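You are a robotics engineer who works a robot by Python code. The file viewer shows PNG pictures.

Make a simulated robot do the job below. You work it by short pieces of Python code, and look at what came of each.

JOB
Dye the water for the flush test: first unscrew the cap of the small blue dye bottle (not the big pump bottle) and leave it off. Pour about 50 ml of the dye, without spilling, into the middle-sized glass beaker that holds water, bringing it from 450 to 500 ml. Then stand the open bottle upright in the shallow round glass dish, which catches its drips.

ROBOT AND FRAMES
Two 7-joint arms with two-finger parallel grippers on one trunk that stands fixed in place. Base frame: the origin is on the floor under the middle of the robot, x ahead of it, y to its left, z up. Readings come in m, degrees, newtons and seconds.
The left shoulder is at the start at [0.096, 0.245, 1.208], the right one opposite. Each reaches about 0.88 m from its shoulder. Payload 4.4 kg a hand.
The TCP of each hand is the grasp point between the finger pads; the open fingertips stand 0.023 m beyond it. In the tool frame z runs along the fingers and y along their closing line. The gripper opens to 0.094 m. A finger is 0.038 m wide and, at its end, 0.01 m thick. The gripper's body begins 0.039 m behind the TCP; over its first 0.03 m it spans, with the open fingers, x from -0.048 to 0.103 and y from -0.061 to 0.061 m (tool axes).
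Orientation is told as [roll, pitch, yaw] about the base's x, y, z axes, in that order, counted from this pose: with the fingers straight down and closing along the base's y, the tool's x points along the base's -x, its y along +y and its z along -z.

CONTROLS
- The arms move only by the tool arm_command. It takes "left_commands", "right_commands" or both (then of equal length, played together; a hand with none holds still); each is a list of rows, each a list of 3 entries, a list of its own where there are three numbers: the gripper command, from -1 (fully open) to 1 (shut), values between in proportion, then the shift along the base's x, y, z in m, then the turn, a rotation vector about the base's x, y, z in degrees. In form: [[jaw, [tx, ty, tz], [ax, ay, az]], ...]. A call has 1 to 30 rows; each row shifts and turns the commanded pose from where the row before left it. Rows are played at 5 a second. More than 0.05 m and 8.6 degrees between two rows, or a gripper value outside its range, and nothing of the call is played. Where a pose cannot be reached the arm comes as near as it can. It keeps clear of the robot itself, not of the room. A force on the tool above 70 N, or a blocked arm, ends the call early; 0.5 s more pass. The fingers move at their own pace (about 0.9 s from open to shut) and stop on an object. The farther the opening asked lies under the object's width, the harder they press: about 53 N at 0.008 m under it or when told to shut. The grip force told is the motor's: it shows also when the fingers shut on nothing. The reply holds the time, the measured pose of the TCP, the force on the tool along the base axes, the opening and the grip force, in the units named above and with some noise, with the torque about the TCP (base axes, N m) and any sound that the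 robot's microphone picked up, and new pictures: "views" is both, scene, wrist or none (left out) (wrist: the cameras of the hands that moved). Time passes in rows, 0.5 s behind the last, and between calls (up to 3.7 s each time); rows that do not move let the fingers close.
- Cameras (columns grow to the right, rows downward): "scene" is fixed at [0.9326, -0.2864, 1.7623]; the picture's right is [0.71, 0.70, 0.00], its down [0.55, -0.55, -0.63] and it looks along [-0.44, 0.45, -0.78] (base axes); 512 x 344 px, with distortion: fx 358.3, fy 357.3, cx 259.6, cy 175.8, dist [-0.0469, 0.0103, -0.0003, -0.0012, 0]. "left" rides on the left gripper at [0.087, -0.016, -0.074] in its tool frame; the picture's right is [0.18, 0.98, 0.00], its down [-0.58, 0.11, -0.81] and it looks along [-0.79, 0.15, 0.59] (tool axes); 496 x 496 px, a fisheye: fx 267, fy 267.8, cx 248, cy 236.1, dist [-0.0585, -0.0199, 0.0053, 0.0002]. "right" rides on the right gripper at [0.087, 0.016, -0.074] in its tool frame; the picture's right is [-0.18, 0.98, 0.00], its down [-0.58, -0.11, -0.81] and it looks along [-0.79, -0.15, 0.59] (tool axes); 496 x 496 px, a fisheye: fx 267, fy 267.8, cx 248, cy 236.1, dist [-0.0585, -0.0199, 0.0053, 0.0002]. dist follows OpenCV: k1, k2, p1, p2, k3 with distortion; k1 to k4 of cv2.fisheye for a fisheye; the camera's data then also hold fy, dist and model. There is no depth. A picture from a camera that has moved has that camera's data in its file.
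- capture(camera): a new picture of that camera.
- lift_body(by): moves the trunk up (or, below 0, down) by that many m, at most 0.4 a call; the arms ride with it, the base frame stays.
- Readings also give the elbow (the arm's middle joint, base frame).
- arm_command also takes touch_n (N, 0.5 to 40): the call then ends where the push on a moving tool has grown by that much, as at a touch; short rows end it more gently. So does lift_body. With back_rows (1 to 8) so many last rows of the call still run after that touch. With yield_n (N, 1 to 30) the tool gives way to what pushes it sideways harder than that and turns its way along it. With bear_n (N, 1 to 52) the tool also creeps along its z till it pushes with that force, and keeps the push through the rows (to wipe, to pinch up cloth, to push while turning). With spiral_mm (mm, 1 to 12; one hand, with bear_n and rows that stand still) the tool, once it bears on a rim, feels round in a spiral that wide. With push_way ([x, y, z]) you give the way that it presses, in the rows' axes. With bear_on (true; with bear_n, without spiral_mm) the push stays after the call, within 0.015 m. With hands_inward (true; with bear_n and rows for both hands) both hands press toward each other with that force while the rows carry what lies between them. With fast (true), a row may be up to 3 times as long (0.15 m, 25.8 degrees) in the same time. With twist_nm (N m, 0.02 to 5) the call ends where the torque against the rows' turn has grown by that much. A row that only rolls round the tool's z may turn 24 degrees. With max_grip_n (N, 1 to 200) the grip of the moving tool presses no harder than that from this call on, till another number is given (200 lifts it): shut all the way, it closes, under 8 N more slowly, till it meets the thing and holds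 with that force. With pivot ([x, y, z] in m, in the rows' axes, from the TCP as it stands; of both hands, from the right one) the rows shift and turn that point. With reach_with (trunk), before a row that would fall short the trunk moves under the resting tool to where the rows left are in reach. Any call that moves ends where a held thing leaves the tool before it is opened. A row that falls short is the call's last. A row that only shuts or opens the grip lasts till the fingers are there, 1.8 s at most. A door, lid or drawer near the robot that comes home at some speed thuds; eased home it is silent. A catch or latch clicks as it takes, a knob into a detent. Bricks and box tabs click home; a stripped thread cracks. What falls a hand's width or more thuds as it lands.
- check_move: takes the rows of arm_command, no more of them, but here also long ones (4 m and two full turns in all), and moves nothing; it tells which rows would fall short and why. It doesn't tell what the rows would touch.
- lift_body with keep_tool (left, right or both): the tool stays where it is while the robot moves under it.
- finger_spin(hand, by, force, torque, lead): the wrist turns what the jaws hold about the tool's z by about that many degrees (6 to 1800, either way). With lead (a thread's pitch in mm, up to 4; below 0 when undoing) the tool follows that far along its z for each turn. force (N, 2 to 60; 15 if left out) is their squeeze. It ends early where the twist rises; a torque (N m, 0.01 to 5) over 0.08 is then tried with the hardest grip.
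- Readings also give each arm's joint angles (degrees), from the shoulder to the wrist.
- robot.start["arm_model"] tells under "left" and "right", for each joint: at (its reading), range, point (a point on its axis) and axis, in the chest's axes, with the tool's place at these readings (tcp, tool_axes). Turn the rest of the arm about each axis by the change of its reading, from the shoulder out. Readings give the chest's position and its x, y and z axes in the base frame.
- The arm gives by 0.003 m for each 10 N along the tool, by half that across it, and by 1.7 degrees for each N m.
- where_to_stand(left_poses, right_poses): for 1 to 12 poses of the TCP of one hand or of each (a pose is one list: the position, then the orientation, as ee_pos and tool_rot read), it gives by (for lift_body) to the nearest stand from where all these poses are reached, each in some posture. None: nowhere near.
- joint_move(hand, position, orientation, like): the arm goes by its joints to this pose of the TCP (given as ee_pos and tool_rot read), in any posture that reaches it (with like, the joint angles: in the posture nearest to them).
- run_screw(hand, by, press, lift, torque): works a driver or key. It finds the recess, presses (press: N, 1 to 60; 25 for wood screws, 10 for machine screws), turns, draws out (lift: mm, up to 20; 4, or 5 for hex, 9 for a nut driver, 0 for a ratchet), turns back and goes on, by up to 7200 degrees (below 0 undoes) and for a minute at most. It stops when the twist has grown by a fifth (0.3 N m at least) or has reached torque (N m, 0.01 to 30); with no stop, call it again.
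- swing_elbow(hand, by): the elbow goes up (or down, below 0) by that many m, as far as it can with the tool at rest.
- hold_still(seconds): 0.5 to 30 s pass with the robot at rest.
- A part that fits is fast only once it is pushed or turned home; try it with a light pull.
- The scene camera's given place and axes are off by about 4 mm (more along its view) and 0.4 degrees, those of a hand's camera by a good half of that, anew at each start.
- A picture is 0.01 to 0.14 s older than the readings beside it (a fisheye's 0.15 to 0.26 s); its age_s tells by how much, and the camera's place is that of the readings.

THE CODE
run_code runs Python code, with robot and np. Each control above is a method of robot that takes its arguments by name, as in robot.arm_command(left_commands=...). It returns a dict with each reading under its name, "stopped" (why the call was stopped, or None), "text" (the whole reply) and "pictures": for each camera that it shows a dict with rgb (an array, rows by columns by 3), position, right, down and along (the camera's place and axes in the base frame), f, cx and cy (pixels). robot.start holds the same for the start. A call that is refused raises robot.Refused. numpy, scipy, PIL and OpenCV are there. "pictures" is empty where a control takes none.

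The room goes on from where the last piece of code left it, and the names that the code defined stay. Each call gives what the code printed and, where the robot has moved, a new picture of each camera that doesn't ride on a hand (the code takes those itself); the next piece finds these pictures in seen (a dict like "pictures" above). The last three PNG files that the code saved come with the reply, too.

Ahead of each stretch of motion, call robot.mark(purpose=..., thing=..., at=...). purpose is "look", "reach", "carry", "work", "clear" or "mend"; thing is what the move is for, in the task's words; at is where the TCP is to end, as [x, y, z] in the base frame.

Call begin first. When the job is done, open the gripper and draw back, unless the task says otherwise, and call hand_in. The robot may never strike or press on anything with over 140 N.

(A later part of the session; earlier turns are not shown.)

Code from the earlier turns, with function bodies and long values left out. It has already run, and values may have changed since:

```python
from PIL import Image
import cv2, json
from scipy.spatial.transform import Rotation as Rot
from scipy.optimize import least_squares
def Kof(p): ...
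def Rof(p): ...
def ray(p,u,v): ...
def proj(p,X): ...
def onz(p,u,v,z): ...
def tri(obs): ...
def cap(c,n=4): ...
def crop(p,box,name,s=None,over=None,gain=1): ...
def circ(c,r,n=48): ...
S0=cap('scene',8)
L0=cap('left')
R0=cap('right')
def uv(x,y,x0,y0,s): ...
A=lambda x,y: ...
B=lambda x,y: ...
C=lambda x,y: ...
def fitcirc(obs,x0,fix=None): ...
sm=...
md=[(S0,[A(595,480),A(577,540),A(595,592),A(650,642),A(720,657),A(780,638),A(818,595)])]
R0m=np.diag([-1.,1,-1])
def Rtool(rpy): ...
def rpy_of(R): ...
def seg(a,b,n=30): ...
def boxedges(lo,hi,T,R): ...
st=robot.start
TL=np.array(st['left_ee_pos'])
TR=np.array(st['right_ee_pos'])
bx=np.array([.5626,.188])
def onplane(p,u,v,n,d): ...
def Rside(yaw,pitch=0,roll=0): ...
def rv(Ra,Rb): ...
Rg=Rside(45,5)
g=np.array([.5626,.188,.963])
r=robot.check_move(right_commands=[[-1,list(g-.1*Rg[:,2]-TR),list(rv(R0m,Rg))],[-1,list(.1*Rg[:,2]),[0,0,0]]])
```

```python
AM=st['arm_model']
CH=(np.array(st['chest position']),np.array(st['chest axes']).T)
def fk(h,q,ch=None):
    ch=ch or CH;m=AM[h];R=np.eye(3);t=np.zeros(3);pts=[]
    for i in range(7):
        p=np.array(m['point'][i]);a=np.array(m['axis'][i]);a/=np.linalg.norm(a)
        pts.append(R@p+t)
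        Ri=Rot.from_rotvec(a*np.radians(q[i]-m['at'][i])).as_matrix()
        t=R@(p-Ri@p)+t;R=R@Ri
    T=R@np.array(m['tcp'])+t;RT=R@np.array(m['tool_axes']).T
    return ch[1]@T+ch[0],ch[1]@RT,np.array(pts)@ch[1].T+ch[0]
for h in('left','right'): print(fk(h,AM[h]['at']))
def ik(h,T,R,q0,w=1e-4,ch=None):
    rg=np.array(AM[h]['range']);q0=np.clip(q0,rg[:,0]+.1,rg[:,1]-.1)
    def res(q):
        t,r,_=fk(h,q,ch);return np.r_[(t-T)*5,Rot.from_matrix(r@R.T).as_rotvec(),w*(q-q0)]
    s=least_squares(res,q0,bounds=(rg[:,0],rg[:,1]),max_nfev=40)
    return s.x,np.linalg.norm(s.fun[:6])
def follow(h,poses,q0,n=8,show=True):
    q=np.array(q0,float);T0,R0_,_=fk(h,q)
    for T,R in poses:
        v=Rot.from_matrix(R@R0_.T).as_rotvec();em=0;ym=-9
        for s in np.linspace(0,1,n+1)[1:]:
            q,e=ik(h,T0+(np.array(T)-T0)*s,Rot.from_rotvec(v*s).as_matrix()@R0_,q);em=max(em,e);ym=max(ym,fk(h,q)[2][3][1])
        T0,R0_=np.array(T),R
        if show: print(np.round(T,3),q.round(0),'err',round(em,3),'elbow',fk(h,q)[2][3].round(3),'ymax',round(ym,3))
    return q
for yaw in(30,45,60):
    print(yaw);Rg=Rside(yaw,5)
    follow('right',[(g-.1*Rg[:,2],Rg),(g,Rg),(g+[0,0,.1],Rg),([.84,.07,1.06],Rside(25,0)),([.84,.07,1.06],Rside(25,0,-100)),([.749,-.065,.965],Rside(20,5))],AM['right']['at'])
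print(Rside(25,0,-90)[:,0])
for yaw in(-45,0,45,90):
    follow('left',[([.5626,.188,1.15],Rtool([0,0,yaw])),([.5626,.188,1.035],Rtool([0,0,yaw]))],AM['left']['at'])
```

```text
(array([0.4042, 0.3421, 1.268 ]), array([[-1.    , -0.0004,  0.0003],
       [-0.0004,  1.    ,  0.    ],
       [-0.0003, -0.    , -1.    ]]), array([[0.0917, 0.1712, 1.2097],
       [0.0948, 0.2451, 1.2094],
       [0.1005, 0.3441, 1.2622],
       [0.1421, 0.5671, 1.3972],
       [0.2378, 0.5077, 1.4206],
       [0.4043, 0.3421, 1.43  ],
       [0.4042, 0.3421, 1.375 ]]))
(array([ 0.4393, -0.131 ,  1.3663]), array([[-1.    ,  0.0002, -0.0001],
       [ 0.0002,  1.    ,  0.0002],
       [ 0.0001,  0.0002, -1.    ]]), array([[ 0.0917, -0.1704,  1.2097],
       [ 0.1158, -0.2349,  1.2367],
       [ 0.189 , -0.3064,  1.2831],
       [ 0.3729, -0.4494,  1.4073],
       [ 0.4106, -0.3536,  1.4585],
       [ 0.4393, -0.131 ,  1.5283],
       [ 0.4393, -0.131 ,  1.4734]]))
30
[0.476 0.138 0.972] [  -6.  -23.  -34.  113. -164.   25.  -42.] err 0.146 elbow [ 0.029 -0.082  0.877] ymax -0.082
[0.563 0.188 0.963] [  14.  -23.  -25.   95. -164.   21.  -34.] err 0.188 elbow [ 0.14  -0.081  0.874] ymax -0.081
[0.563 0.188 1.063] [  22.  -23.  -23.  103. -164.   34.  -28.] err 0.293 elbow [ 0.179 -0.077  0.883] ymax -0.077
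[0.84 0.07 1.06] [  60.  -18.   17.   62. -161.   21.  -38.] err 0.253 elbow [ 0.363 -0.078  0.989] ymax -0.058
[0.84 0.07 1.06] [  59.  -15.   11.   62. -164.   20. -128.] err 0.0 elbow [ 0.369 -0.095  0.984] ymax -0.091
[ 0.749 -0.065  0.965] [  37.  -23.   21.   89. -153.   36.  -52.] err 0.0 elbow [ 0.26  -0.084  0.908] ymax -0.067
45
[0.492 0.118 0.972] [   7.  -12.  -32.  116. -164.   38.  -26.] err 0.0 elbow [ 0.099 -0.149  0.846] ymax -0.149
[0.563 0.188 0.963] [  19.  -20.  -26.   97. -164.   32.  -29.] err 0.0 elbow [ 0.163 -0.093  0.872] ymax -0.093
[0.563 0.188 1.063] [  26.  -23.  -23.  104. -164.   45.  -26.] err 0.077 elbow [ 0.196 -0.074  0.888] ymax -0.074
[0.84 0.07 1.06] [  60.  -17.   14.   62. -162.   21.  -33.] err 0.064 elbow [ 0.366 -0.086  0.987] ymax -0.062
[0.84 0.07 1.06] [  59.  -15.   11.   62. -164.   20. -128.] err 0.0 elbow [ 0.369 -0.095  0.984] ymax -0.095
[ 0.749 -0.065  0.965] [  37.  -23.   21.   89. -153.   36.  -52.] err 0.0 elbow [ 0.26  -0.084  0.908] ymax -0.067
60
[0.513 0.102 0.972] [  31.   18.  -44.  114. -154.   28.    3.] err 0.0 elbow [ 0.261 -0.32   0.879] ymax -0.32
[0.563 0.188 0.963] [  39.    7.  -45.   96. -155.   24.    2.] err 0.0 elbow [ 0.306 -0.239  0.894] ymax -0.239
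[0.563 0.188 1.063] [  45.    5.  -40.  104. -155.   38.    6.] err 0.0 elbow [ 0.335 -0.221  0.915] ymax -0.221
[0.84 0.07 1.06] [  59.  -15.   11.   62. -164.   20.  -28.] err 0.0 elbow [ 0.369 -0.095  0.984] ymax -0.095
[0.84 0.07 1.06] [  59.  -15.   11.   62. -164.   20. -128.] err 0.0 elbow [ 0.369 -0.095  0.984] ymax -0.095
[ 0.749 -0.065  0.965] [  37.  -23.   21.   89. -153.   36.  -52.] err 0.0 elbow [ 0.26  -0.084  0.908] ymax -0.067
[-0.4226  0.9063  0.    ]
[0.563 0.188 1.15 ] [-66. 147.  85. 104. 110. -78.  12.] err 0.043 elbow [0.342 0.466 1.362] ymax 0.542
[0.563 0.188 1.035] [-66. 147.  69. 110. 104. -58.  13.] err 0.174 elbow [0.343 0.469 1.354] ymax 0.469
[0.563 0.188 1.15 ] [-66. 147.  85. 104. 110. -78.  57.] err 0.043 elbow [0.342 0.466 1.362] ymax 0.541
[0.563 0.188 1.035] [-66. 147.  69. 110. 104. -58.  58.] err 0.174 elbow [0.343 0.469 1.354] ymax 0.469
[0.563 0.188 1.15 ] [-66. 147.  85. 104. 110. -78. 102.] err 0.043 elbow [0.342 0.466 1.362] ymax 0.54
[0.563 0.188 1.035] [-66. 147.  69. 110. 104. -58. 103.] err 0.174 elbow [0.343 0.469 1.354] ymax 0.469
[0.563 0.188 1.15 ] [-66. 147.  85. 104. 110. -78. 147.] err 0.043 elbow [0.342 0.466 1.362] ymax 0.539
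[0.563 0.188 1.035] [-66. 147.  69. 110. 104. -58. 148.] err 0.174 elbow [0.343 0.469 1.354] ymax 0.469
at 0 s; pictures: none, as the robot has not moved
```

```python
def chk(h,poses,T0,R0_):
    rows=[]
    for T,R in poses:
        rows.append([-1,list(np.array(T)-T0),list(rv(R0_,R))]);T0=np.array(T,float);R0_=R
    return robot.check_move(**{h+'_commands':rows})['text']
print(chk('left',[([.5626,.188,1.15],R0m),([.5626,.188,1.035],R0m)],TL,R0m))
print(chk('left',[([.56,.25,1.2],R0m),([.56,.25,1.1],R0m),([.56,.25,1.035],R0m)],TL,R0m))
print(chk('left',[([.56,.25,1.2],R0m),([.57,.38,1.1],R0m),([.57,.38,.935],R0m)],TL,R0m))
for yaw in(45,60,75):
    Rg=Rside(yaw,5)
    print(yaw,chk('right',[(g-.1*Rg[:,2],Rg),(g,Rg),(g+[0,0,.1],Rg),([.84,.07,1.06],Rside(35,0)),([.84,.07,1.06],Rside(35,0,-100)),([.84,.07,1.06],Rside(35,0)),([.749,-.065,.965],Rside(30,5))],TR,R0m))
print(robot.where_to_stand(left_poses=[[.5626,.188,1.035,0,0,0]],right_poses=[list(g)+list(rpy_of(Rside(60,5)))]))
for i in range(2):
    r=robot.hold_still(seconds=2);print(r['text'])
print(r)
```

```text
left hand would fall short: row 1, 2 (row 1: joint 1, 2 at its end (1 is at the shoulder); short by 0.013 m and 0.0 degrees; another posture of the arm reaches the last pose; with reach_with the robot looks for a place from which the rows are in reach)
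every row is in reach
every row is in reach
45 every row is in reach
60 every row is in reach
75 every row is in reach
{'stopped': None, 'text': 'by: 0.0', 'by': 0.0, 'pictures': {}}
t: 2.0
left_ee_pos: [0.4044, 0.342, 1.2663]
left_tool_rot: [0.0, 0.1, 0.0]
left_force: [-0.8, 0.2, 0.2]
left_mean force: [0.06, 0.04, -0.02]
left_ft_torque: [0.0, 0.0, -0.02]
left_grip_width: 0.0943
left_grasp_force: 0.1
left_joint angles: [8.2, 118.3, 26.8, 124.5, 126.7, -92.3, 44.9]
left_elbow: [0.1438, 0.5678, 1.3951]
right_ee_pos: [0.44, -0.1316, 1.3661]
right_tool_rot: [0.0, 0.0, 0.1]
right_force: [0.0, 0.2, -1.0]
right_mean force: [0.02, 0.29, -0.01]
right_ft_torque: [0.01, -0.03, 0.03]
right_grip_width: 0.0941
right_grasp_force: 0.0
right_joint angles: [117.8, 66.7, -58.5, 113.6, -52.5, 107.3, -97.3]
right_elbow: [0.3727, -0.4487, 1.4059]
trunk travel left (down, up): [-0.221, 0.168]
chest position: [0.072, 0.0004, 1.213]
chest axes: [[0.9864, 0.0, -0.1643], [0.0, 1.0, 0.0], [0.1643, 0.0, 0.9864]]
t: 4.0
left_ee_pos: [0.4044, 0.342, 1.2663]
left_tool_rot: [0.0, 0.1, 0.0]
left_force: [0.3, 0.6, 0.3]
left_mean force: [-0.07, -0.06, 0.05]
left_ft_torque: [-0.02, -0.03, 0.01]
left_grip_width: 0.0943
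left_grasp_force: 0.0
left_joint angles: [8.2, 118.3, 26.8, 124.5, 126.7, -92.3, 44.9]
left_elbow: [0.1438, 0.5678, 1.3951]
right_ee_pos: [0.44, -0.1316, 1.366]
right_tool_rot: [0.0, 0.0, 0.1]
right_force: [-0.7, -0.1, 0.8]
right_mean force: [0.13, -0.26, 0.17]
right_ft_torque: [0.0, -0.01, 0.04]
right_grip_width: 0.0941
right_grasp_force: 0.1
right_joint angles: [117.8, 66.7, -58.5, 113.6, -52.5, 107.3, -97.3]
right_elbow: [0.3727, -0.4487, 1.4059]
trunk travel left (down, up): [-0.221, 0.168]
chest position: [0.072, 0.0004, 1.213]
chest axes: [[0.9864, 0.0, -0.1642], [0.0, 1.0, 0.0], [0.1642, 0.0, 0.9864]]
{'stopped': None, 'text': 't: 4.0\nleft_ee_pos: [0.4044, 0.342, 1.2663]\nleft_tool_rot: [0.0, 0.1, 0.0]\nleft_force: [0.3, 0.6, 0.3]\nleft_mean force: [-0.07, -0.06, 0.05]\nleft_ft_torque: [-0.02, -0.03, 0.01]\nleft_grip_width: 0.0943\nleft_grasp_force: 0.0\nleft_joint angles: [8.2, 118.3, 26.8, 124.5, 126.7, -92.3, 44.9]\nleft_elbow: [0.1438, 0.5678, 1.3951]\nright_ee_pos: [0.44, -0.1316, 1.366]\nright_tool_rot: [0.0, 0.0, 0.1]\nright_force: [-0.7, -0.1, 0.8]\nright_mean force: [0.13, -0.26, 0.17]\nright_ft_torque: [0.0, -0.01, 0.04]\nright_grip_width: 0.0941\nright_grasp_force: 0.1\nright_joint angles: [117.8, 66.7, -58.5, 113.6, -52.5, 107.3, -97.3]\nright_elbow: [0.3727, -0.4487, 1.4059]\ntrunk travel left (down, up): [-0.221, 0.168]\nchest position: [0.072, 0.0004, 1.213]\nchest axes: [[0.9864, 0.0, -0.1642], [0.0, 1.0, 0.0], [0.1642, 0.0, 0.9864]]', 't': 4.0, 'left_ee_pos': [0.4044, 0.342, 1.2663], 'left_tool_rot': [0.0, 0.1, 0.0], 'left_force': [0.3, 0.6, 0.3], 'left_mean force': [-0.07, -0.06, 0.05], 'left_ft_torque': [-0.02, -0.03, 0.01], 'left_grip_width': 0.0943, 'left_grasp_force': 0.0, 'left_joint angles': [8.2, 118.3, 26.8, 124.5, 126.7, -92.3, 44.9], 'left_elbow':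 [0.1438, 0.5678, 1.3951], 'right_ee_pos': [0.44, -0.1316, 1.366], 'right_tool_rot': [0.0, 0.0, 0.1], 'right_force': [-0.7, -0.1, 0.8], 'right_mean force': [0.13, -0.26, 0.17], 'right_ft_torque': [0.0, -0.01, 0.04], 'right_grip_width': 0.0941, 'right_grasp_force': 0.1, 'right_joint angles': [117.8, 66.7, -58.5, 113.6, -52.5, 107.3, -97.3], 'right_elbow': [0.3727, -0.4487, 1.4059], 'trunk travel left (down, up)': [-0.221, 0.168], 'chest position': [0.072, 0.0004, 1.213], 'chest axes': [[0.9864, 0.0, -0.1642], [0.0, 1.0, 0.0], [0.1642, 0.0, 0.9864]], 'pictures': {}}
at 4 s; pictures: scene
```

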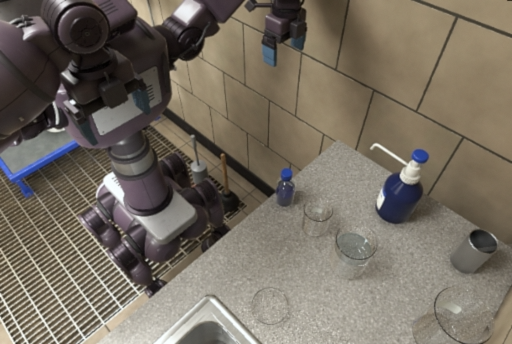

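```python
cur=r
def pose(h): return np.array(cur[h+'_ee_pos']),Rtool(cur[h+'_tool_rot'])
def ease(n,a=.25):
    t=(np.arange(n)+.5)/n;v=np.minimum(1,np.minimum(t,1-t)/a);return np.cumsum(v)/v.sum()
def torows(P0,ps,jaw):
    T0,Ra=P0;rows=[]
    for i,(T,R) in enumerate(ps):
        j=jaw[i] if hasattr(jaw,'__len__') else jaw
        rows.append([float(j),[float(x) for x in np.array(T)-T0],[float(x) for x in rv(Ra,R)]]);T0=np.array(T);Ra=R
    return rows
def line(P0,T,R,n,a=.25):
    v=rv(P0[1],R);return [(P0[0]+(np.array(T)-P0[0])*s,Rot.from_rotvec(v*s,degrees=True).as_matrix()@P0[1]) for s in ease(n,a)]
def show(r):
    global cur,CH
    cur=r;CH=(np.array(r['chest position']),np.array(r['chest axes']).T)
    print('stopped:',r['stopped']);print(r['text'])
def Rz(a): return Rot.from_euler('z',a,degrees=True).as_matrix()
n=29
PL=pose('left');PR=pose('right')
Rg=Rside(62,5)
TLg=np.array([.53,.235,1.24]);TRg=g-.1*Rg[:,2]+[0,0,.11]
sl=np.r_[ease(16),np.ones(n-16)]
lp=[(PL[0]+(TLg-PL[0])*a,Rz(-205*b)@R0m) for a,b in zip(sl,ease(n,.15))]
rp=line(PR,TRg,Rg,n)
lrows=torows(PL,lp,-.3);rrows=torows(PR,rp,-1)
print(max(np.linalg.norm(x[2]) for x in lrows+rrows))
follow('left',lp[::4],cur['left_joint angles'],2);follow('right',rp[::4],cur['right_joint angles'],2)
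print(robot.check_move(left_commands=lrows,right_commands=rrows)['text'])
```

```text
8.306939916162113
[0.406 0.341 1.266] [  8. 119.  27. 125. 127. -92.  44.] err 0.0 elbow [0.143 0.566 1.4  ] ymax 0.566
[0.436 0.315 1.26 ] [ -3. 128.  32. 121. 129. -83.  19.] err 0.0 elbow [0.165 0.531 1.443] ymax 0.547
[0.478 0.28  1.251] [-16. 137.  40. 115. 131. -77. -15.] err 0.0 elbow [0.208 0.491 1.468] ymax 0.51
[0.518 0.245 1.242] [-26. 143.  48. 108. 132. -75. -47.] err 0.0 elbow [0.253 0.458 1.471] ymax 0.474
[0.53  0.235 1.24 ] [-32. 144.  54. 106. 130. -77. -79.] err 0.0 elbow [0.269 0.456 1.461] ymax 0.458
[0.53  0.235 1.24 ] [ -36.  143.   59.  105.  128.  -79. -110.] err 0.0 elbow [0.274 0.464 1.45 ] ymax 0.464
[0.53  0.235 1.24 ] [ -39.  142.   64.  105.  126.  -81. -142.] err 0.0 elbow [0.278 0.471 1.44 ] ymax 0.471
[0.53  0.235 1.24 ] [ -41.  141.   66.  105.  125.  -81. -157.] err 0.0 elbow [0.28  0.474 1.435] ymax 0.474
[ 0.44  -0.131  1.365] [118.  67. -59. 114. -53. 107. -97.] err 0.0 elbow [ 0.373 -0.45   1.406] ymax -0.45
[ 0.446 -0.113  1.343] [115.  67. -59. 114. -51.  99. -91.] err 0.0 elbow [ 0.379 -0.452  1.393] ymax -0.451
[ 0.459 -0.074  1.296] [107.  66. -61. 117. -51.  81. -77.] err 0.0 elbow [ 0.39  -0.461  1.358] ymax -0.457
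[ 0.473 -0.032  1.243] [ 99.  66. -63. 121. -56.  57. -63.] err 0.0 elbow [ 0.399 -0.469  1.317] ymax -0.466
[0.487 0.011 1.191] [ 94.  63. -70. 125. -70.  31. -42.] err 0.0 elbow [ 0.411 -0.465  1.282] ymax -0.465
[0.501 0.053 1.139] [  72.   50.  -58.  126. -120.   28.    6.] err 0.0 elbow [ 0.423 -0.438  1.138] ymax -0.438
[0.512 0.088 1.096] [  51.   31.  -47.  124. -148.   37.   21.] err 0.0 elbow [ 0.378 -0.371  0.985] ymax -0.371
[0.516 0.1   1.082] [  46.   25.  -45.  122. -156.   38.   23.] err 0.0 elbow [ 0.351 -0.342  0.945] ymax -0.342
every row is in reach
at 4 s; pictures: scene
```

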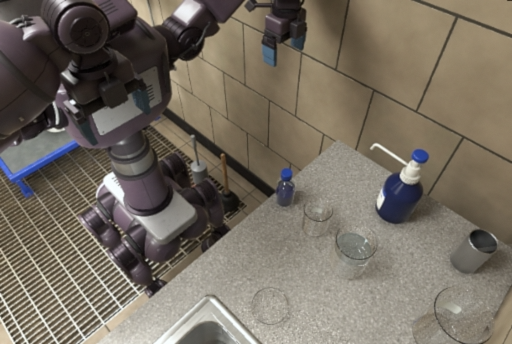

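```python
lp=[(PL[0]+(TLg-PL[0])*a,Rz(-195*b)@R0m) for a,b in zip(sl,ease(n,.15))]
lrows=torows(PL,lp,-.3)
robot.mark(purpose='reach',thing='small blue dye bottle',at=[float(x) for x in g])
show(robot.arm_command(left_commands=lrows,right_commands=rrows))
L1=cap('left');R1=cap('right')
def full(p,name,s=2): Image.fromarray(cv2.resize(p['rgb'],None,fx=s,fy=s,interpolation=cv2.INTER_CUBIC)).save(name)
full(L1,'a.png');full(R1,'b.png');S1=cap('scene');full(S1,'c.png',3)
```

```text
stopped: None
t: 10.2
left_ee_pos: [0.5304, 0.236, 1.2412]
left_tool_rot: [-0.1, -0.1, 165.1]
left_force: [-1.2, 0.0, 0.4]
left_ft_torque: [0.0, 0.03, 0.0]
left_grip_width: 0.061
left_grasp_force: 0.1
left_joint angles: [-42.6, 141.1, 68.4, 105.0, 123.9, -82.9, -146.3]
left_elbow: [0.2843, 0.4782, 1.4304]
right_ee_pos: [0.516, 0.1001, 1.081]
right_tool_rot: [0.5, 84.7, -117.5]
right_force: [0.6, -0.2, 0.0]
right_ft_torque: [0.01, 0.01, -0.04]
right_grip_width: 0.0941
right_grasp_force: 0.2
right_joint angles: [46.3, 25.4, -45.4, 122.2, -156.7, 37.5, 24.4]
right_elbow: [0.3562, -0.3435, 0.9482]
left joints allow a turn about the tool's z of: [30.0, -320.0]
right joints allow a turn about the tool's z of: [90.0, -210.0]
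trunk travel left (down, up): [-0.221, 0.168]
chest position: [0.072, 0.0004, 1.2129]
chest axes: [[0.9864, 0.0, -0.1644], [0.0, 1.0, 0.0], [0.1644, 0.0, 0.9864]]
at 10 s; pictures: scene, a.png, b.png, c.png
```

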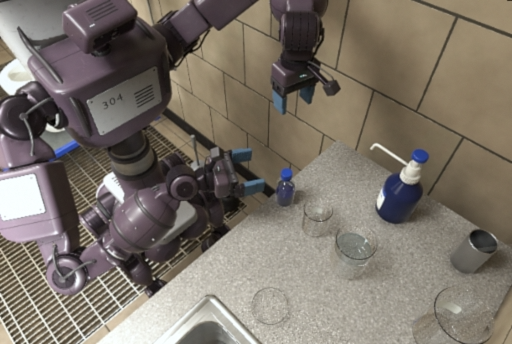

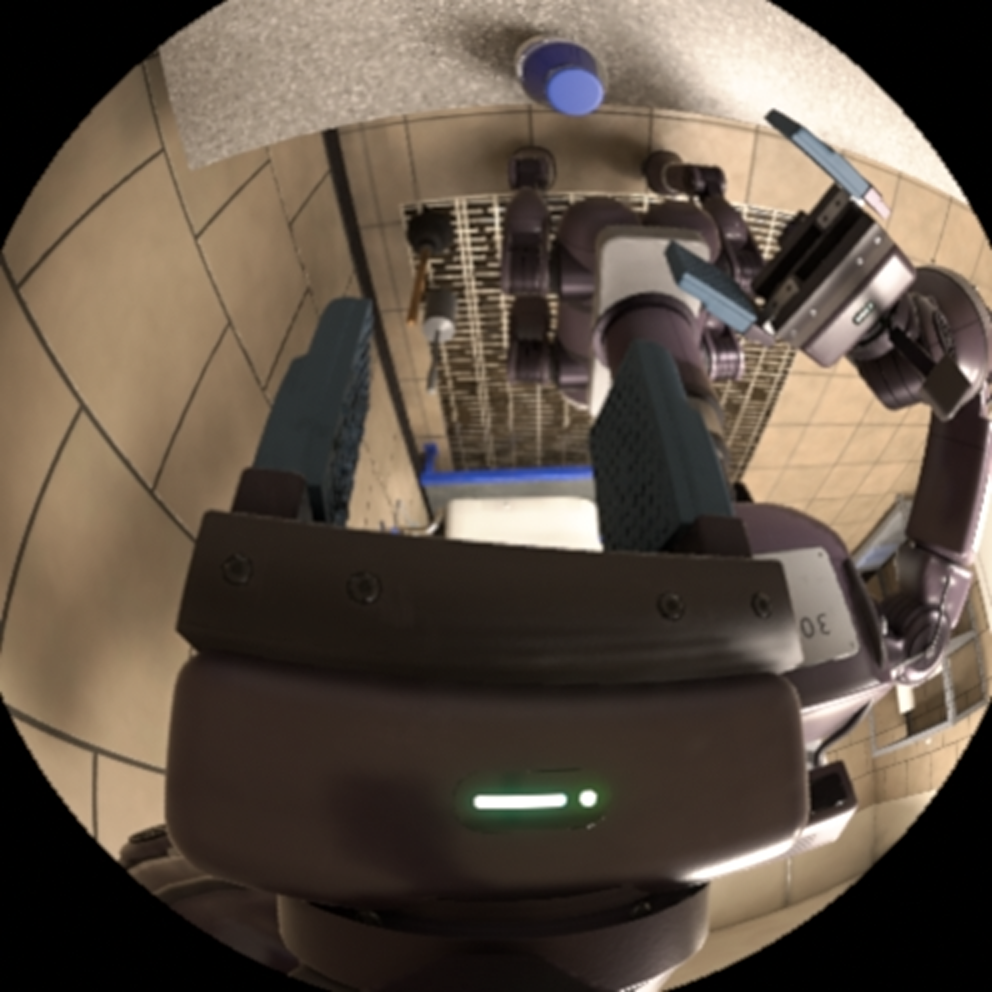

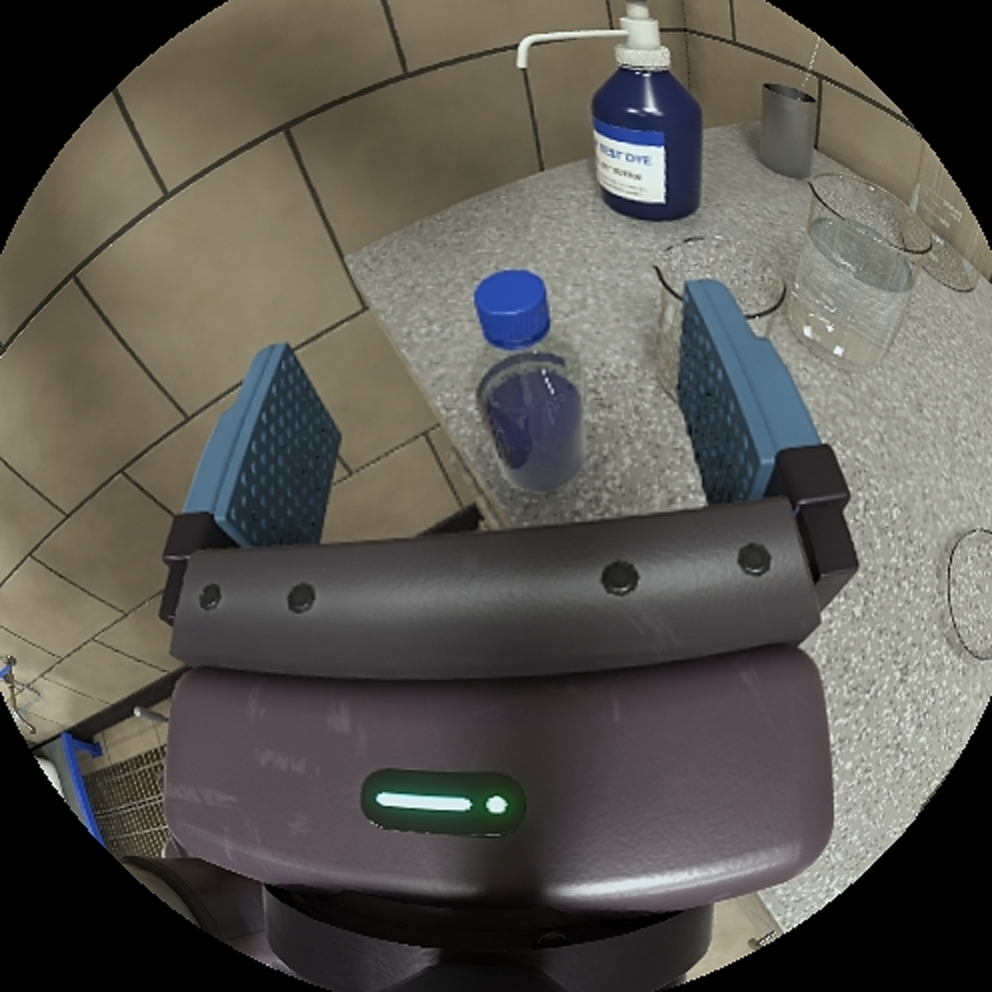

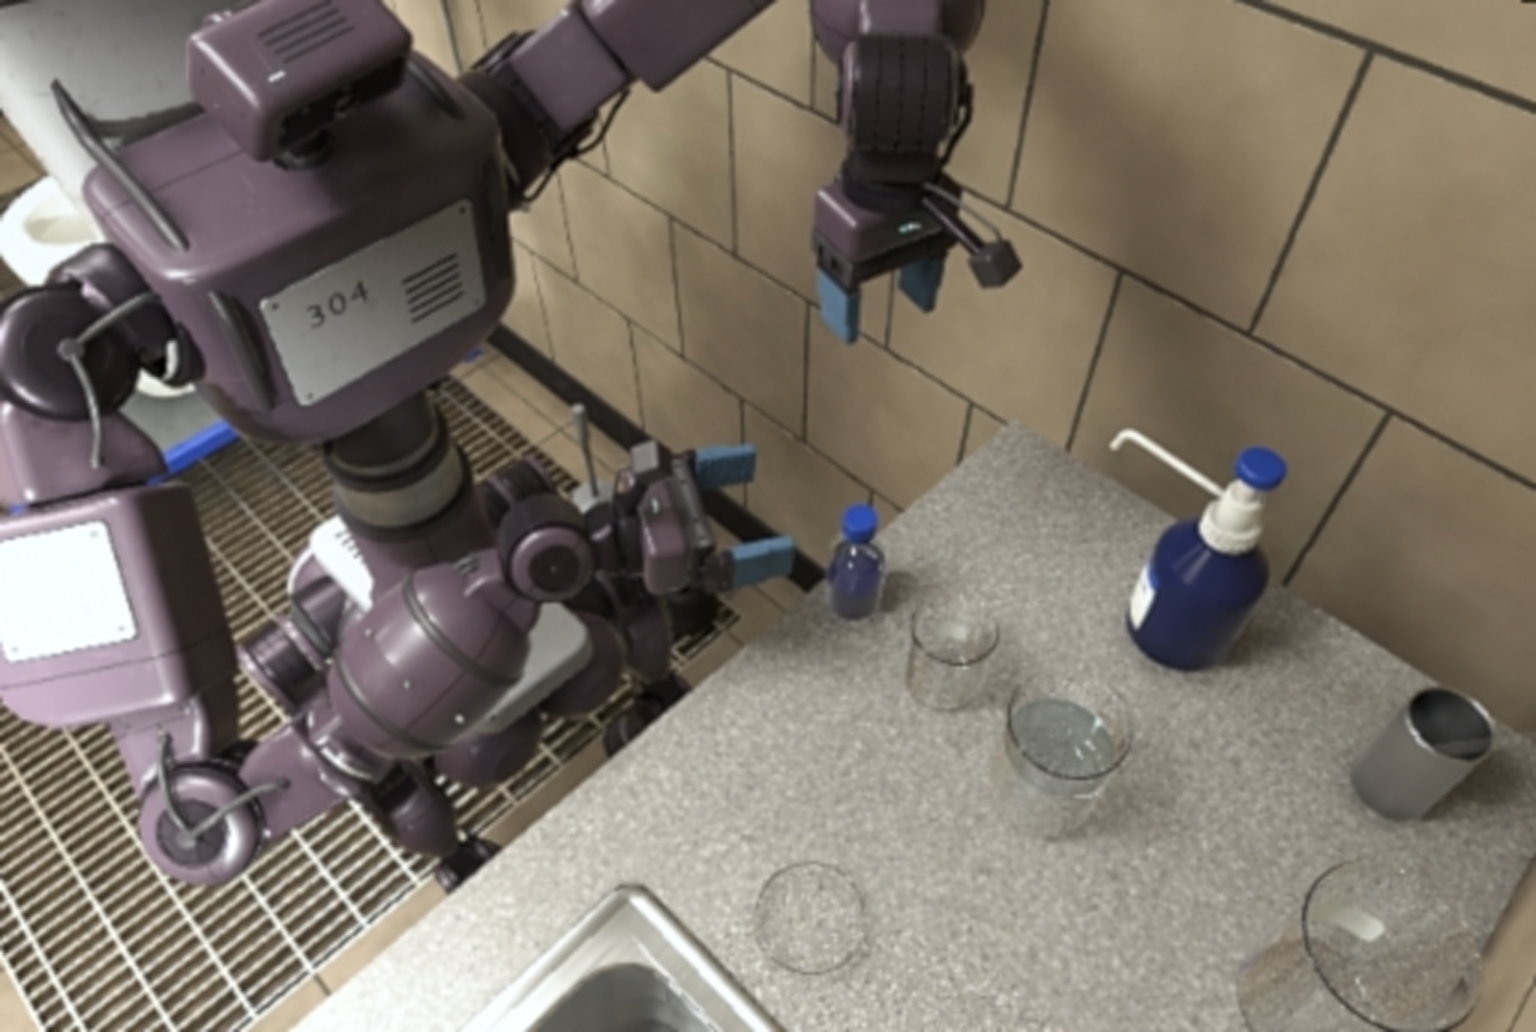

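```python
R1=cap('right',8)
crop(R1,(220,125,310,255),'a.png')
crop(R1,(380,75,490,200),'b.png')
crop(L1,(245,5,315,70),'c.png')
```

```text
a.png origin 220 125 scale 8
b.png origin 380 75 scale 8
c.png origin 245 5 scale 15
at 10 s; pictures: a.png, b.png, c.png
```

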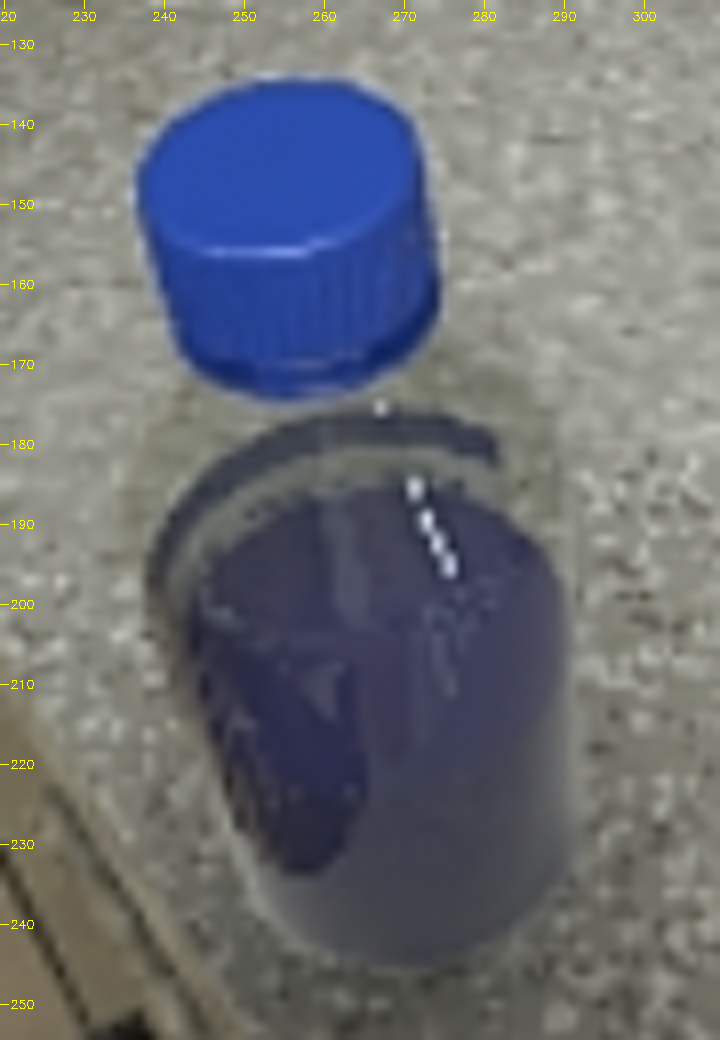

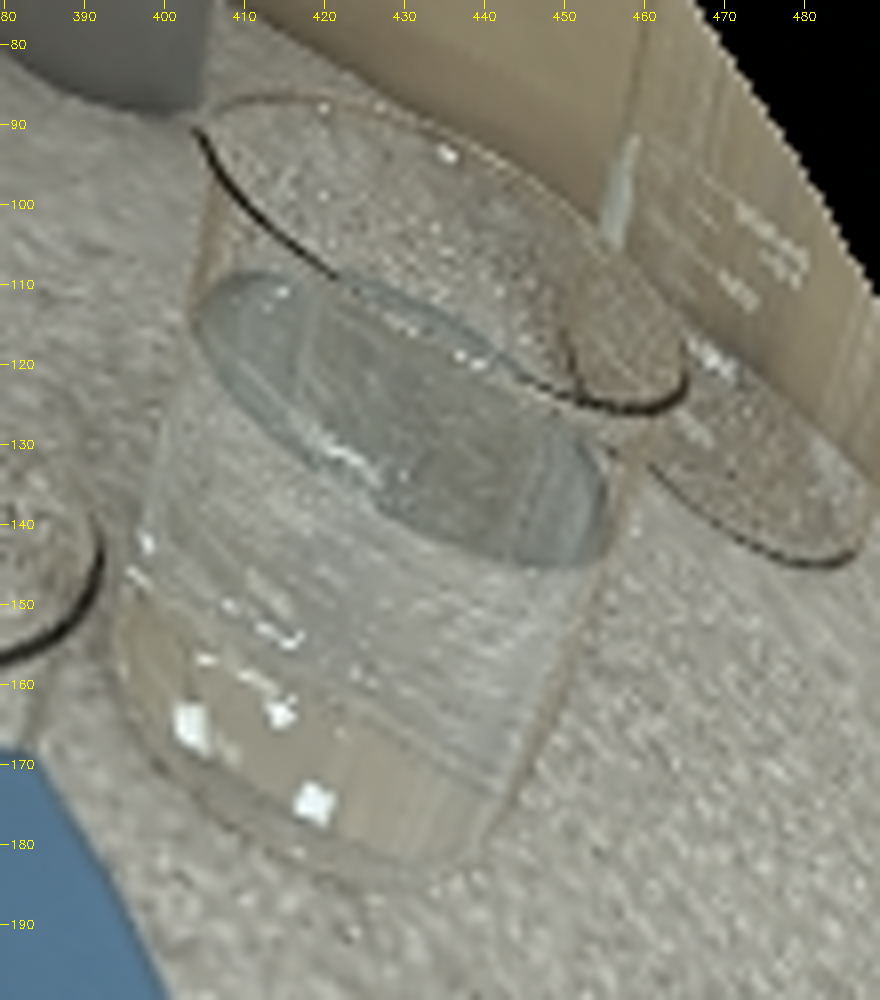

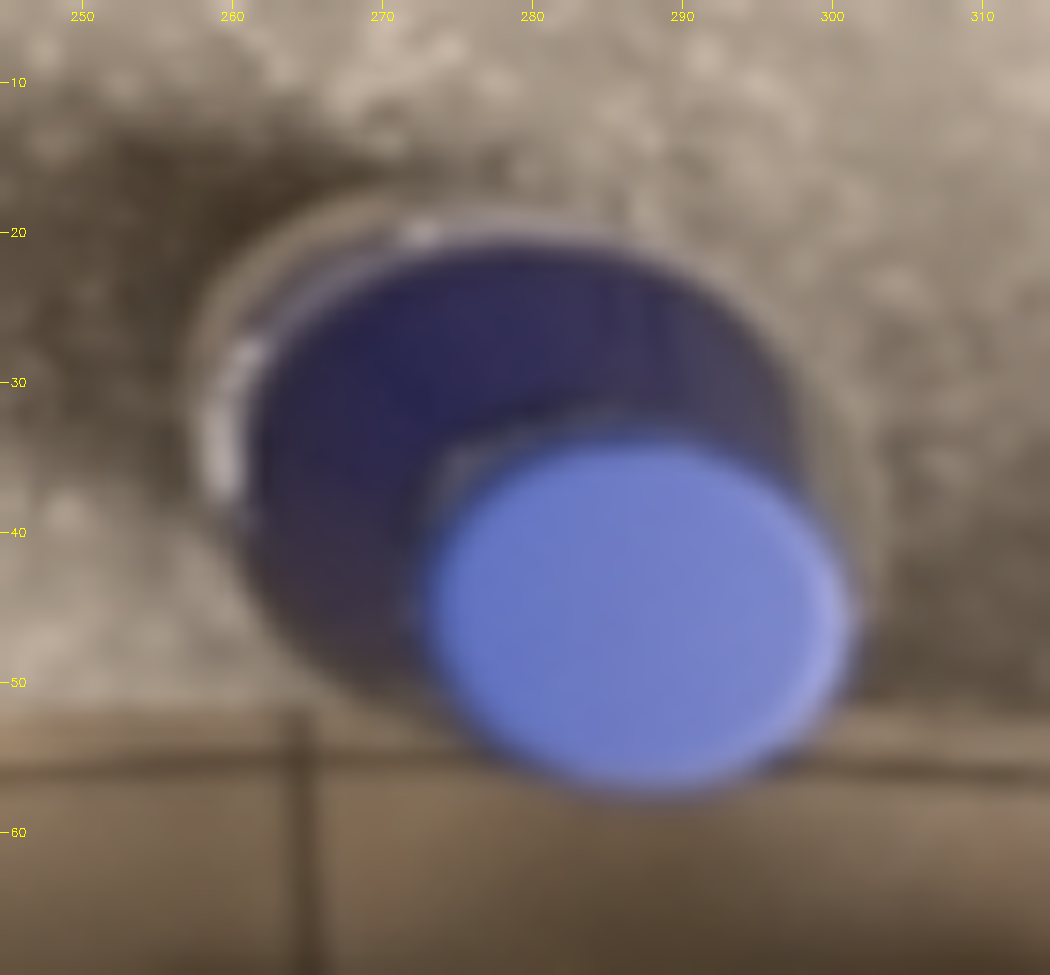

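```python
D=lambda x,y:uv(x,y,220,125,8);E=lambda x,y:uv(x,y,380,75,8);F=lambda x,y:uv(x,y,245,5,15)
capfit=fitcirc([(R1,[D(139,185),D(190,110),D(300,77),D(380,94),D(418,155),D(350,235),D(260,255),D(175,238)]),(L1,[F(428,600),F(490,490),F(640,440),F(790,495),F(857,620),F(790,755),F(650,797),F(490,735)])],[.56,.19,1.03,.015]);print(capfit)
cx_,cy_=capfit[0][:2]
print('cap bottom',fitcirc([(R1,[D(185,360),D(230,392),D(290,402),D(370,385),D(430,330)])],[.56,.19,1.01,.015],{0:cx_,1:cy_,3:.015}))
print('dye',fitcirc([(R1,[D(200,590),D(260,520),D(340,490),D(450,487),D(530,530),D(562,590)])],[.56,.19,.97,.021],{0:cx_,1:cy_}))
print('bottom',fitcirc([(R1,[D(260,905),D(310,950),D(400,970),D(490,945),D(560,885),D(580,840)])],[.56,.19,.91,.023],{0:cx_,1:cy_}))
rim1=[(R1,[E(200,135),E(250,210),E(330,272),E(540,385),E(630,410),E(686,375),E(300,96),E(400,118),E(520,175)])]
print('rim',fitcirc(rim1+md,[.81,.15,1.03,.046]))
w1=[(R1,[E(195,320),E(250,270),E(340,275),E(450,320),E(590,440),E(606,520),E(560,567),E(460,548),E(380,510),E(240,402)]),(S0,[A(585,540),A(620,507),A(670,498),A(740,525),A(785,600)])]
print('water',fitcirc(w1,[.81,.15,.99,.042]))
print('bk bottom',fitcirc([(R1,[E(115,680),E(160,770),E(260,850),E(370,893),E(450,885)])],[.81,.15,.91,.044],{2:.91}))
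print('corner',tri([(R1,*uv(346,257,0,0,2)),(L0,*uv(636,251,0,0,2)),(L1,*uv(191,169,0,0,2)),(R0,*C(1040,168))]))
print('dish',fitcirc([(S0,[A(182,823),A(110,850),A(73,910),A(260,857),A(289,920),A(180,1048),A(250,1025),A(110,1020)]),(R1,[uv(x,y,0,0,2) for x,y in[(980,529),(955,545),(948,590),(957,635),(980,658)]])],[.75,-.06,.92,.045]))
```

```text
(array([0.5616, 0.1929, 1.0368, 0.0146]), array([-1.5, -1. ,  0.1,  0.9,  1.1,  0.8, -0.3, -1. ,  0.7, -0.3, -0.9, -1.1, -0.5,  0.6,  1.3,  1.2]))
cap bottom (array([0.5616, 0.1929, 1.0163, 0.015 ]), array([-1. , -0.6, -0.1,  0.6,  0.6]))
dye (array([0.5616, 0.1929, 0.957 , 0.0258]), array([-1. , -0. , -0.3,  0.7,  0.7, -0. ]))
bottom (array([0.5616, 0.1929, 0.9134, 0.0257]), array([-0.1,  0.2,  0.2, -0.3, -0. ,  0. ]))
rim (array([0.8108, 0.1536, 1.0283, 0.046 ]), array([ 2.1,  0.5, -1.6, -2.1, -0.6, -0.6, -1.3, -1.1, -0. ,  0.6,  0.8,  0.9,  1.2,  0.4, -0.3,  1.1]))
water (array([0.8104, 0.1545, 0.9913, 0.0415]), array([ 1.3, -0.2, -0.6, -0.7,  1.6, -1. ,  0.6, -0.2, -0.7, -0. , -0.1,  0.2,  0.1, -0.4,  0.2]))
bk bottom (array([0.8136, 0.1564, 0.91  , 0.0447]), array([-0.1,  0.4, -0.4,  0.2, -0. ]))
corner (array([0.5289, 0.498 , 0.9107]), [array([0.3, 1. ]), array([ 0.5, -0.1]), array([ 1.6, -0.7]), array([1.2, 1.1])])
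dish (array([ 0.7473, -0.0642,  0.9182,  0.044 ]), array([ 0.5, -0.3, -0.3, -0.1, -1.4,  0.5,  0. ,  0. ,  0.4,  1.2, -0.7,  0.3, -0.1]))
at 10 s; pictures: none, as the robot has not moved
```

```python
RL=pose('left')[1]
for T in([.56,.2,1.14],[.555,.22,1.14],[.555,.235,1.14],[.555,.235,1.1],[.555,.25,1.14]):
    follow('left',[(T,RL)],cur['left_joint angles'],4)
q=follow('left',[([.555,.235,1.14],RL)]+[([.555,.235,1.14],Rz(a)@RL) for a in(100,200,300)],cur['left_joint angles'],6)
for T in([.57,.34,.935],[.57,.38,.935],[.57,.42,.935],[.57,.38,.97],[.58,.32,1.0]):
    follow('left',[(T,Rtool([0,0,0]))],q,4)
g=np.array([.562,.191,.965]);Rg=Rside(65,5)
follow('right',[(g-.07*Rg[:,2],Rg),(g,Rg),([.555,.235,1.07],Rside(68,5)),([.85,.08,1.08],Rside(38,5)),([.86,.085,1.07],Rside(38,5,-95)),([.85,.08,1.08],Rside(38,5)),([.747,-.066,1.0],Rside(85,5)),([.747,-.066,.967],Rside(85,5))],cur['right_joint angles'])
```

```text
[0.56 0.2  1.14] [ -66.  147.   83.  104.  110.  -78. -139.] err 0.008 elbow [0.343 0.466 1.361] ymax 0.469
[0.555 0.22  1.14 ] [ -52.  147.   65.  106.  118.  -70. -144.] err 0.0 elbow [0.323 0.456 1.406] ymax 0.472
[0.555 0.235 1.14 ] [ -52.  145.   64.  106.  117.  -71. -146.] err 0.0 elbow [0.317 0.465 1.404] ymax 0.475
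[0.555 0.235 1.1  ] [ -55.  146.   63.  107.  115.  -66. -145.] err 0.0 elbow [0.328 0.462 1.392] ymax 0.475
[0.555 0.25  1.14 ] [ -52.  143.   64.  106.  117.  -71. -148.] err 0.0 elbow [0.31  0.474 1.402] ymax 0.477
[0.555 0.235 1.14 ] [ -52.  145.   64.  106.  117.  -71. -146.] err 0.0 elbow [0.317 0.465 1.404] ymax 0.475
[0.555 0.235 1.14 ] [-46. 147.  56. 106. 122. -67. -48.] err 0.0 elbow [0.313 0.452 1.423] ymax 0.462
[0.555 0.235 1.14 ] [-46. 147.  56. 106. 121. -66.  52.] err 0.0 elbow [0.313 0.452 1.424] ymax 0.452
[0.555 0.235 1.14 ] [-46. 147.  56. 106. 121. -67. 152.] err 0.0 elbow [0.313 0.452 1.423] ymax 0.452
[0.57  0.34  0.935] [-66. 147.  46. 101. 110. -43.  38.] err 0.072 elbow [0.341 0.477 1.344] ymax 0.481
[0.57  0.38  0.935] [-66. 147.  42.  96. 116. -42.  30.] err 0.015 elbow [0.341 0.479 1.343] ymax 0.493
[0.57  0.42  0.935] [-66. 146.  39.  93. 120. -42.  22.] err 0.0 elbow [0.333 0.487 1.342] ymax 0.504
[0.57 0.38 0.97] [-66. 143.  48.  97. 112. -50.  31.] err 0.0 elbow [0.322 0.496 1.346] ymax 0.502
[0.58 0.32 1.  ] [-66. 145.  56.  99. 110. -56.  39.] err 0.0 elbow [0.336 0.481 1.349] ymax 0.483
[0.533 0.128 0.971] [  43.   24.  -54.  107. -158.   19.   19.] err 0.0 elbow [ 0.335 -0.336  0.929] ymax -0.336
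[0.562 0.191 0.965] [  49.   15.  -55.   95. -158.   17.   19.] err 0.0 elbow [ 0.36  -0.272  0.935] ymax -0.272
[0.555 0.235 1.07 ] [  59.   12.  -52.   98. -153.   28.   22.] err 0.0 elbow [ 0.405 -0.234  0.982] ymax -0.234
[0.85 0.08 1.08] [  72.   16.  -41.   59. -151.   15.   22.] err 0.0 elbow [ 0.456 -0.239  1.063] ymax -0.239
[0.86  0.085 1.07 ] [  76.   17.  -51.   54. -164.    9.  -50.] err 0.0 elbow [ 0.467 -0.237  1.09 ] ymax -0.237
[0.85 0.08 1.08] [  66.    6.  -19.   58. -141.   22.  -12.] err 0.0 elbow [ 0.431 -0.194  1.024] ymax -0.194
[ 0.747 -0.066  1.   ] [ 54.  20. -12.  60. -72.  70. -77.] err 0.0 elbow [ 0.397 -0.308  0.981] ymax -0.229
[ 0.747 -0.066  0.967] [ 53.  18. -12.  56. -71.  71. -82.] err 0.0 elbow [ 0.394 -0.301  0.976] ymax -0.301
at 10 s; pictures: none, as the robot has not moved
```

```python
def bez(P0,ctrl,R,n,a=.25):
    pts=[P0[0]]+[np.array(c,float) for c in ctrl];v=rv(P0[1],R)
    def b(s):
        p=pts
        while len(p)>1: p=[p[i]*(1-s)+p[i+1]*s for i in range(len(p)-1)]
        return p[0]
    return [(b(s),Rot.from_rotvec(v*s,degrees=True).as_matrix()@P0[1]) for s in ease(n,a)]
PR=pose('right')
rp=bez(PR,[g-.095*Rg[:,2]+[0,0,.005],g],Rg,11,.35)
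show(robot.arm_command(right_commands=torows(PR,rp,-1)))
L2=cap('left');R2=cap('right',8)
full(L2,'a.png');full(R2,'b.png')
```

```text
stopped: None
t: 12.7
left_ee_pos: [0.5308, 0.2362, 1.2408]
left_tool_rot: [-0.1, -0.1, 165.2]
left_force: [1.2, 0.1, -0.2]
left_ft_torque: [0.02, 0.0, -0.02]
left_grip_width: 0.061
left_grasp_force: 0.0
left_joint angles: [-42.6, 141.1, 68.4, 105.0, 123.9, -82.9, -146.3]
left_elbow: [0.2843, 0.4782, 1.4304]
right_ee_pos: [0.561, 0.1913, 0.9643]
right_tool_rot: [0.8, 85.3, -114.1]
right_force: [0.3, 0.2, 0.4]
right_ft_torque: [0.05, 0.03, -0.01]
right_grip_width: 0.0941
right_grasp_force: 0.0
right_joint angles: [43.8, 11.0, -48.7, 94.7, -145.0, 20.1, -1.3]
right_elbow: [0.3312, -0.2575, 0.9098]
right joints allow a turn about the tool's z of: [50.0, -200.0]
trunk travel left (down, up): [-0.221, 0.168]
chest position: [0.0723, 0.0004, 1.2127]
chest axes: [[0.9863, 0.0, -0.165], [0.0, 1.0, 0.0], [0.165, 0.0, 0.9863]]
at 13 s; pictures: scene, a.png, b.png
```

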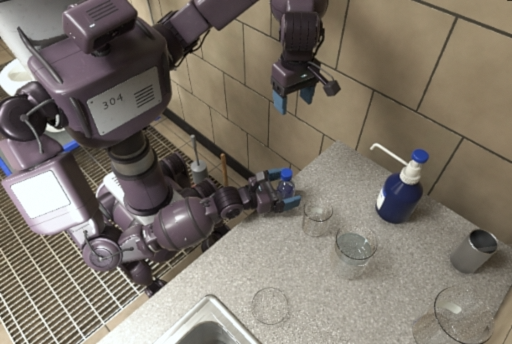

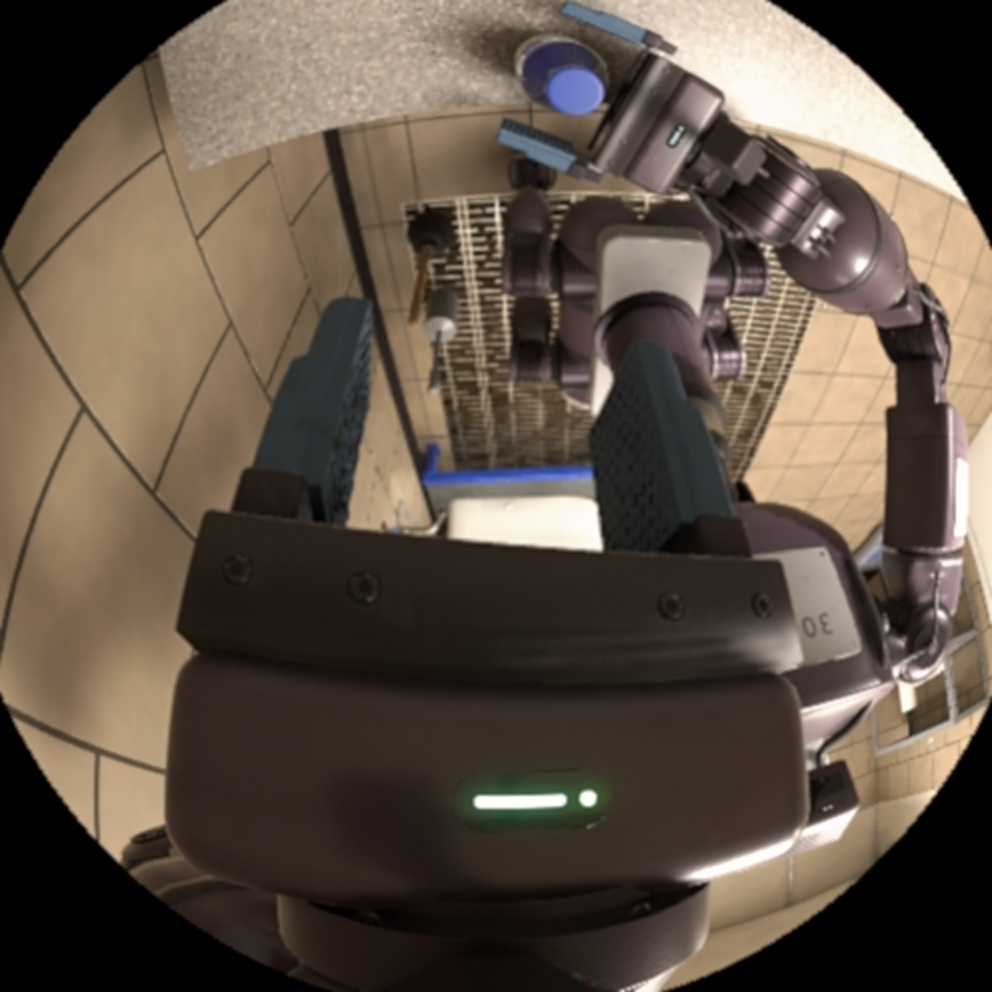

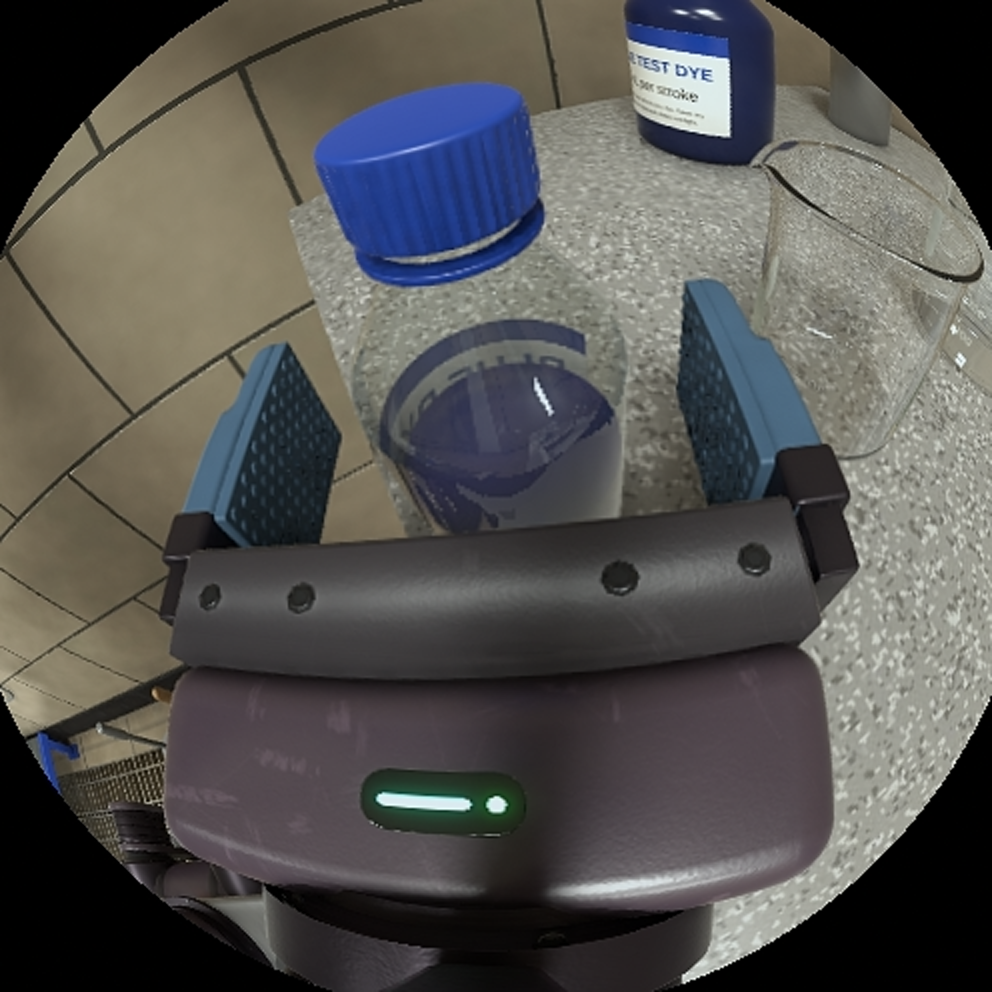

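```python
crop(R2,(150,30,330,280),'a.png',s=5)
H=lambda x,y:uv(x,y,0,0,2)
c2=[H(*q) for q in[(316,152),(340,123),(400,96),(480,83),(515,90),(520,105),(470,132),(400,156),(340,165)]]
c1=[D(139,185),D(190,110),D(300,77),D(380,94),D(418,155),D(350,235),D(260,255),D(175,238)]
f=fitcirc([(R1,c1),(R2,c2)],[.56,.19,1.03,.015]);print(f)
T,R=pose('right');print(R.T@(f[0][:3]-T), R.T@[0,0,1])
```

```text
a.png origin 150 30 scale 5
(array([0.5626, 0.1891, 1.0393, 0.0141]), array([ 1.1,  0.5, -0.3, -0.8, -0.9,  0.2,  0.5,  1. , -2. , -0.5,  0.4,  0.5,  0.3,  0.6,  0. ,  0.2, -0.8]))
[ 0.0747  0.0025 -0.0075] [ 0.9966  0.0011 -0.0819]
at 13 s; pictures: a.png
```

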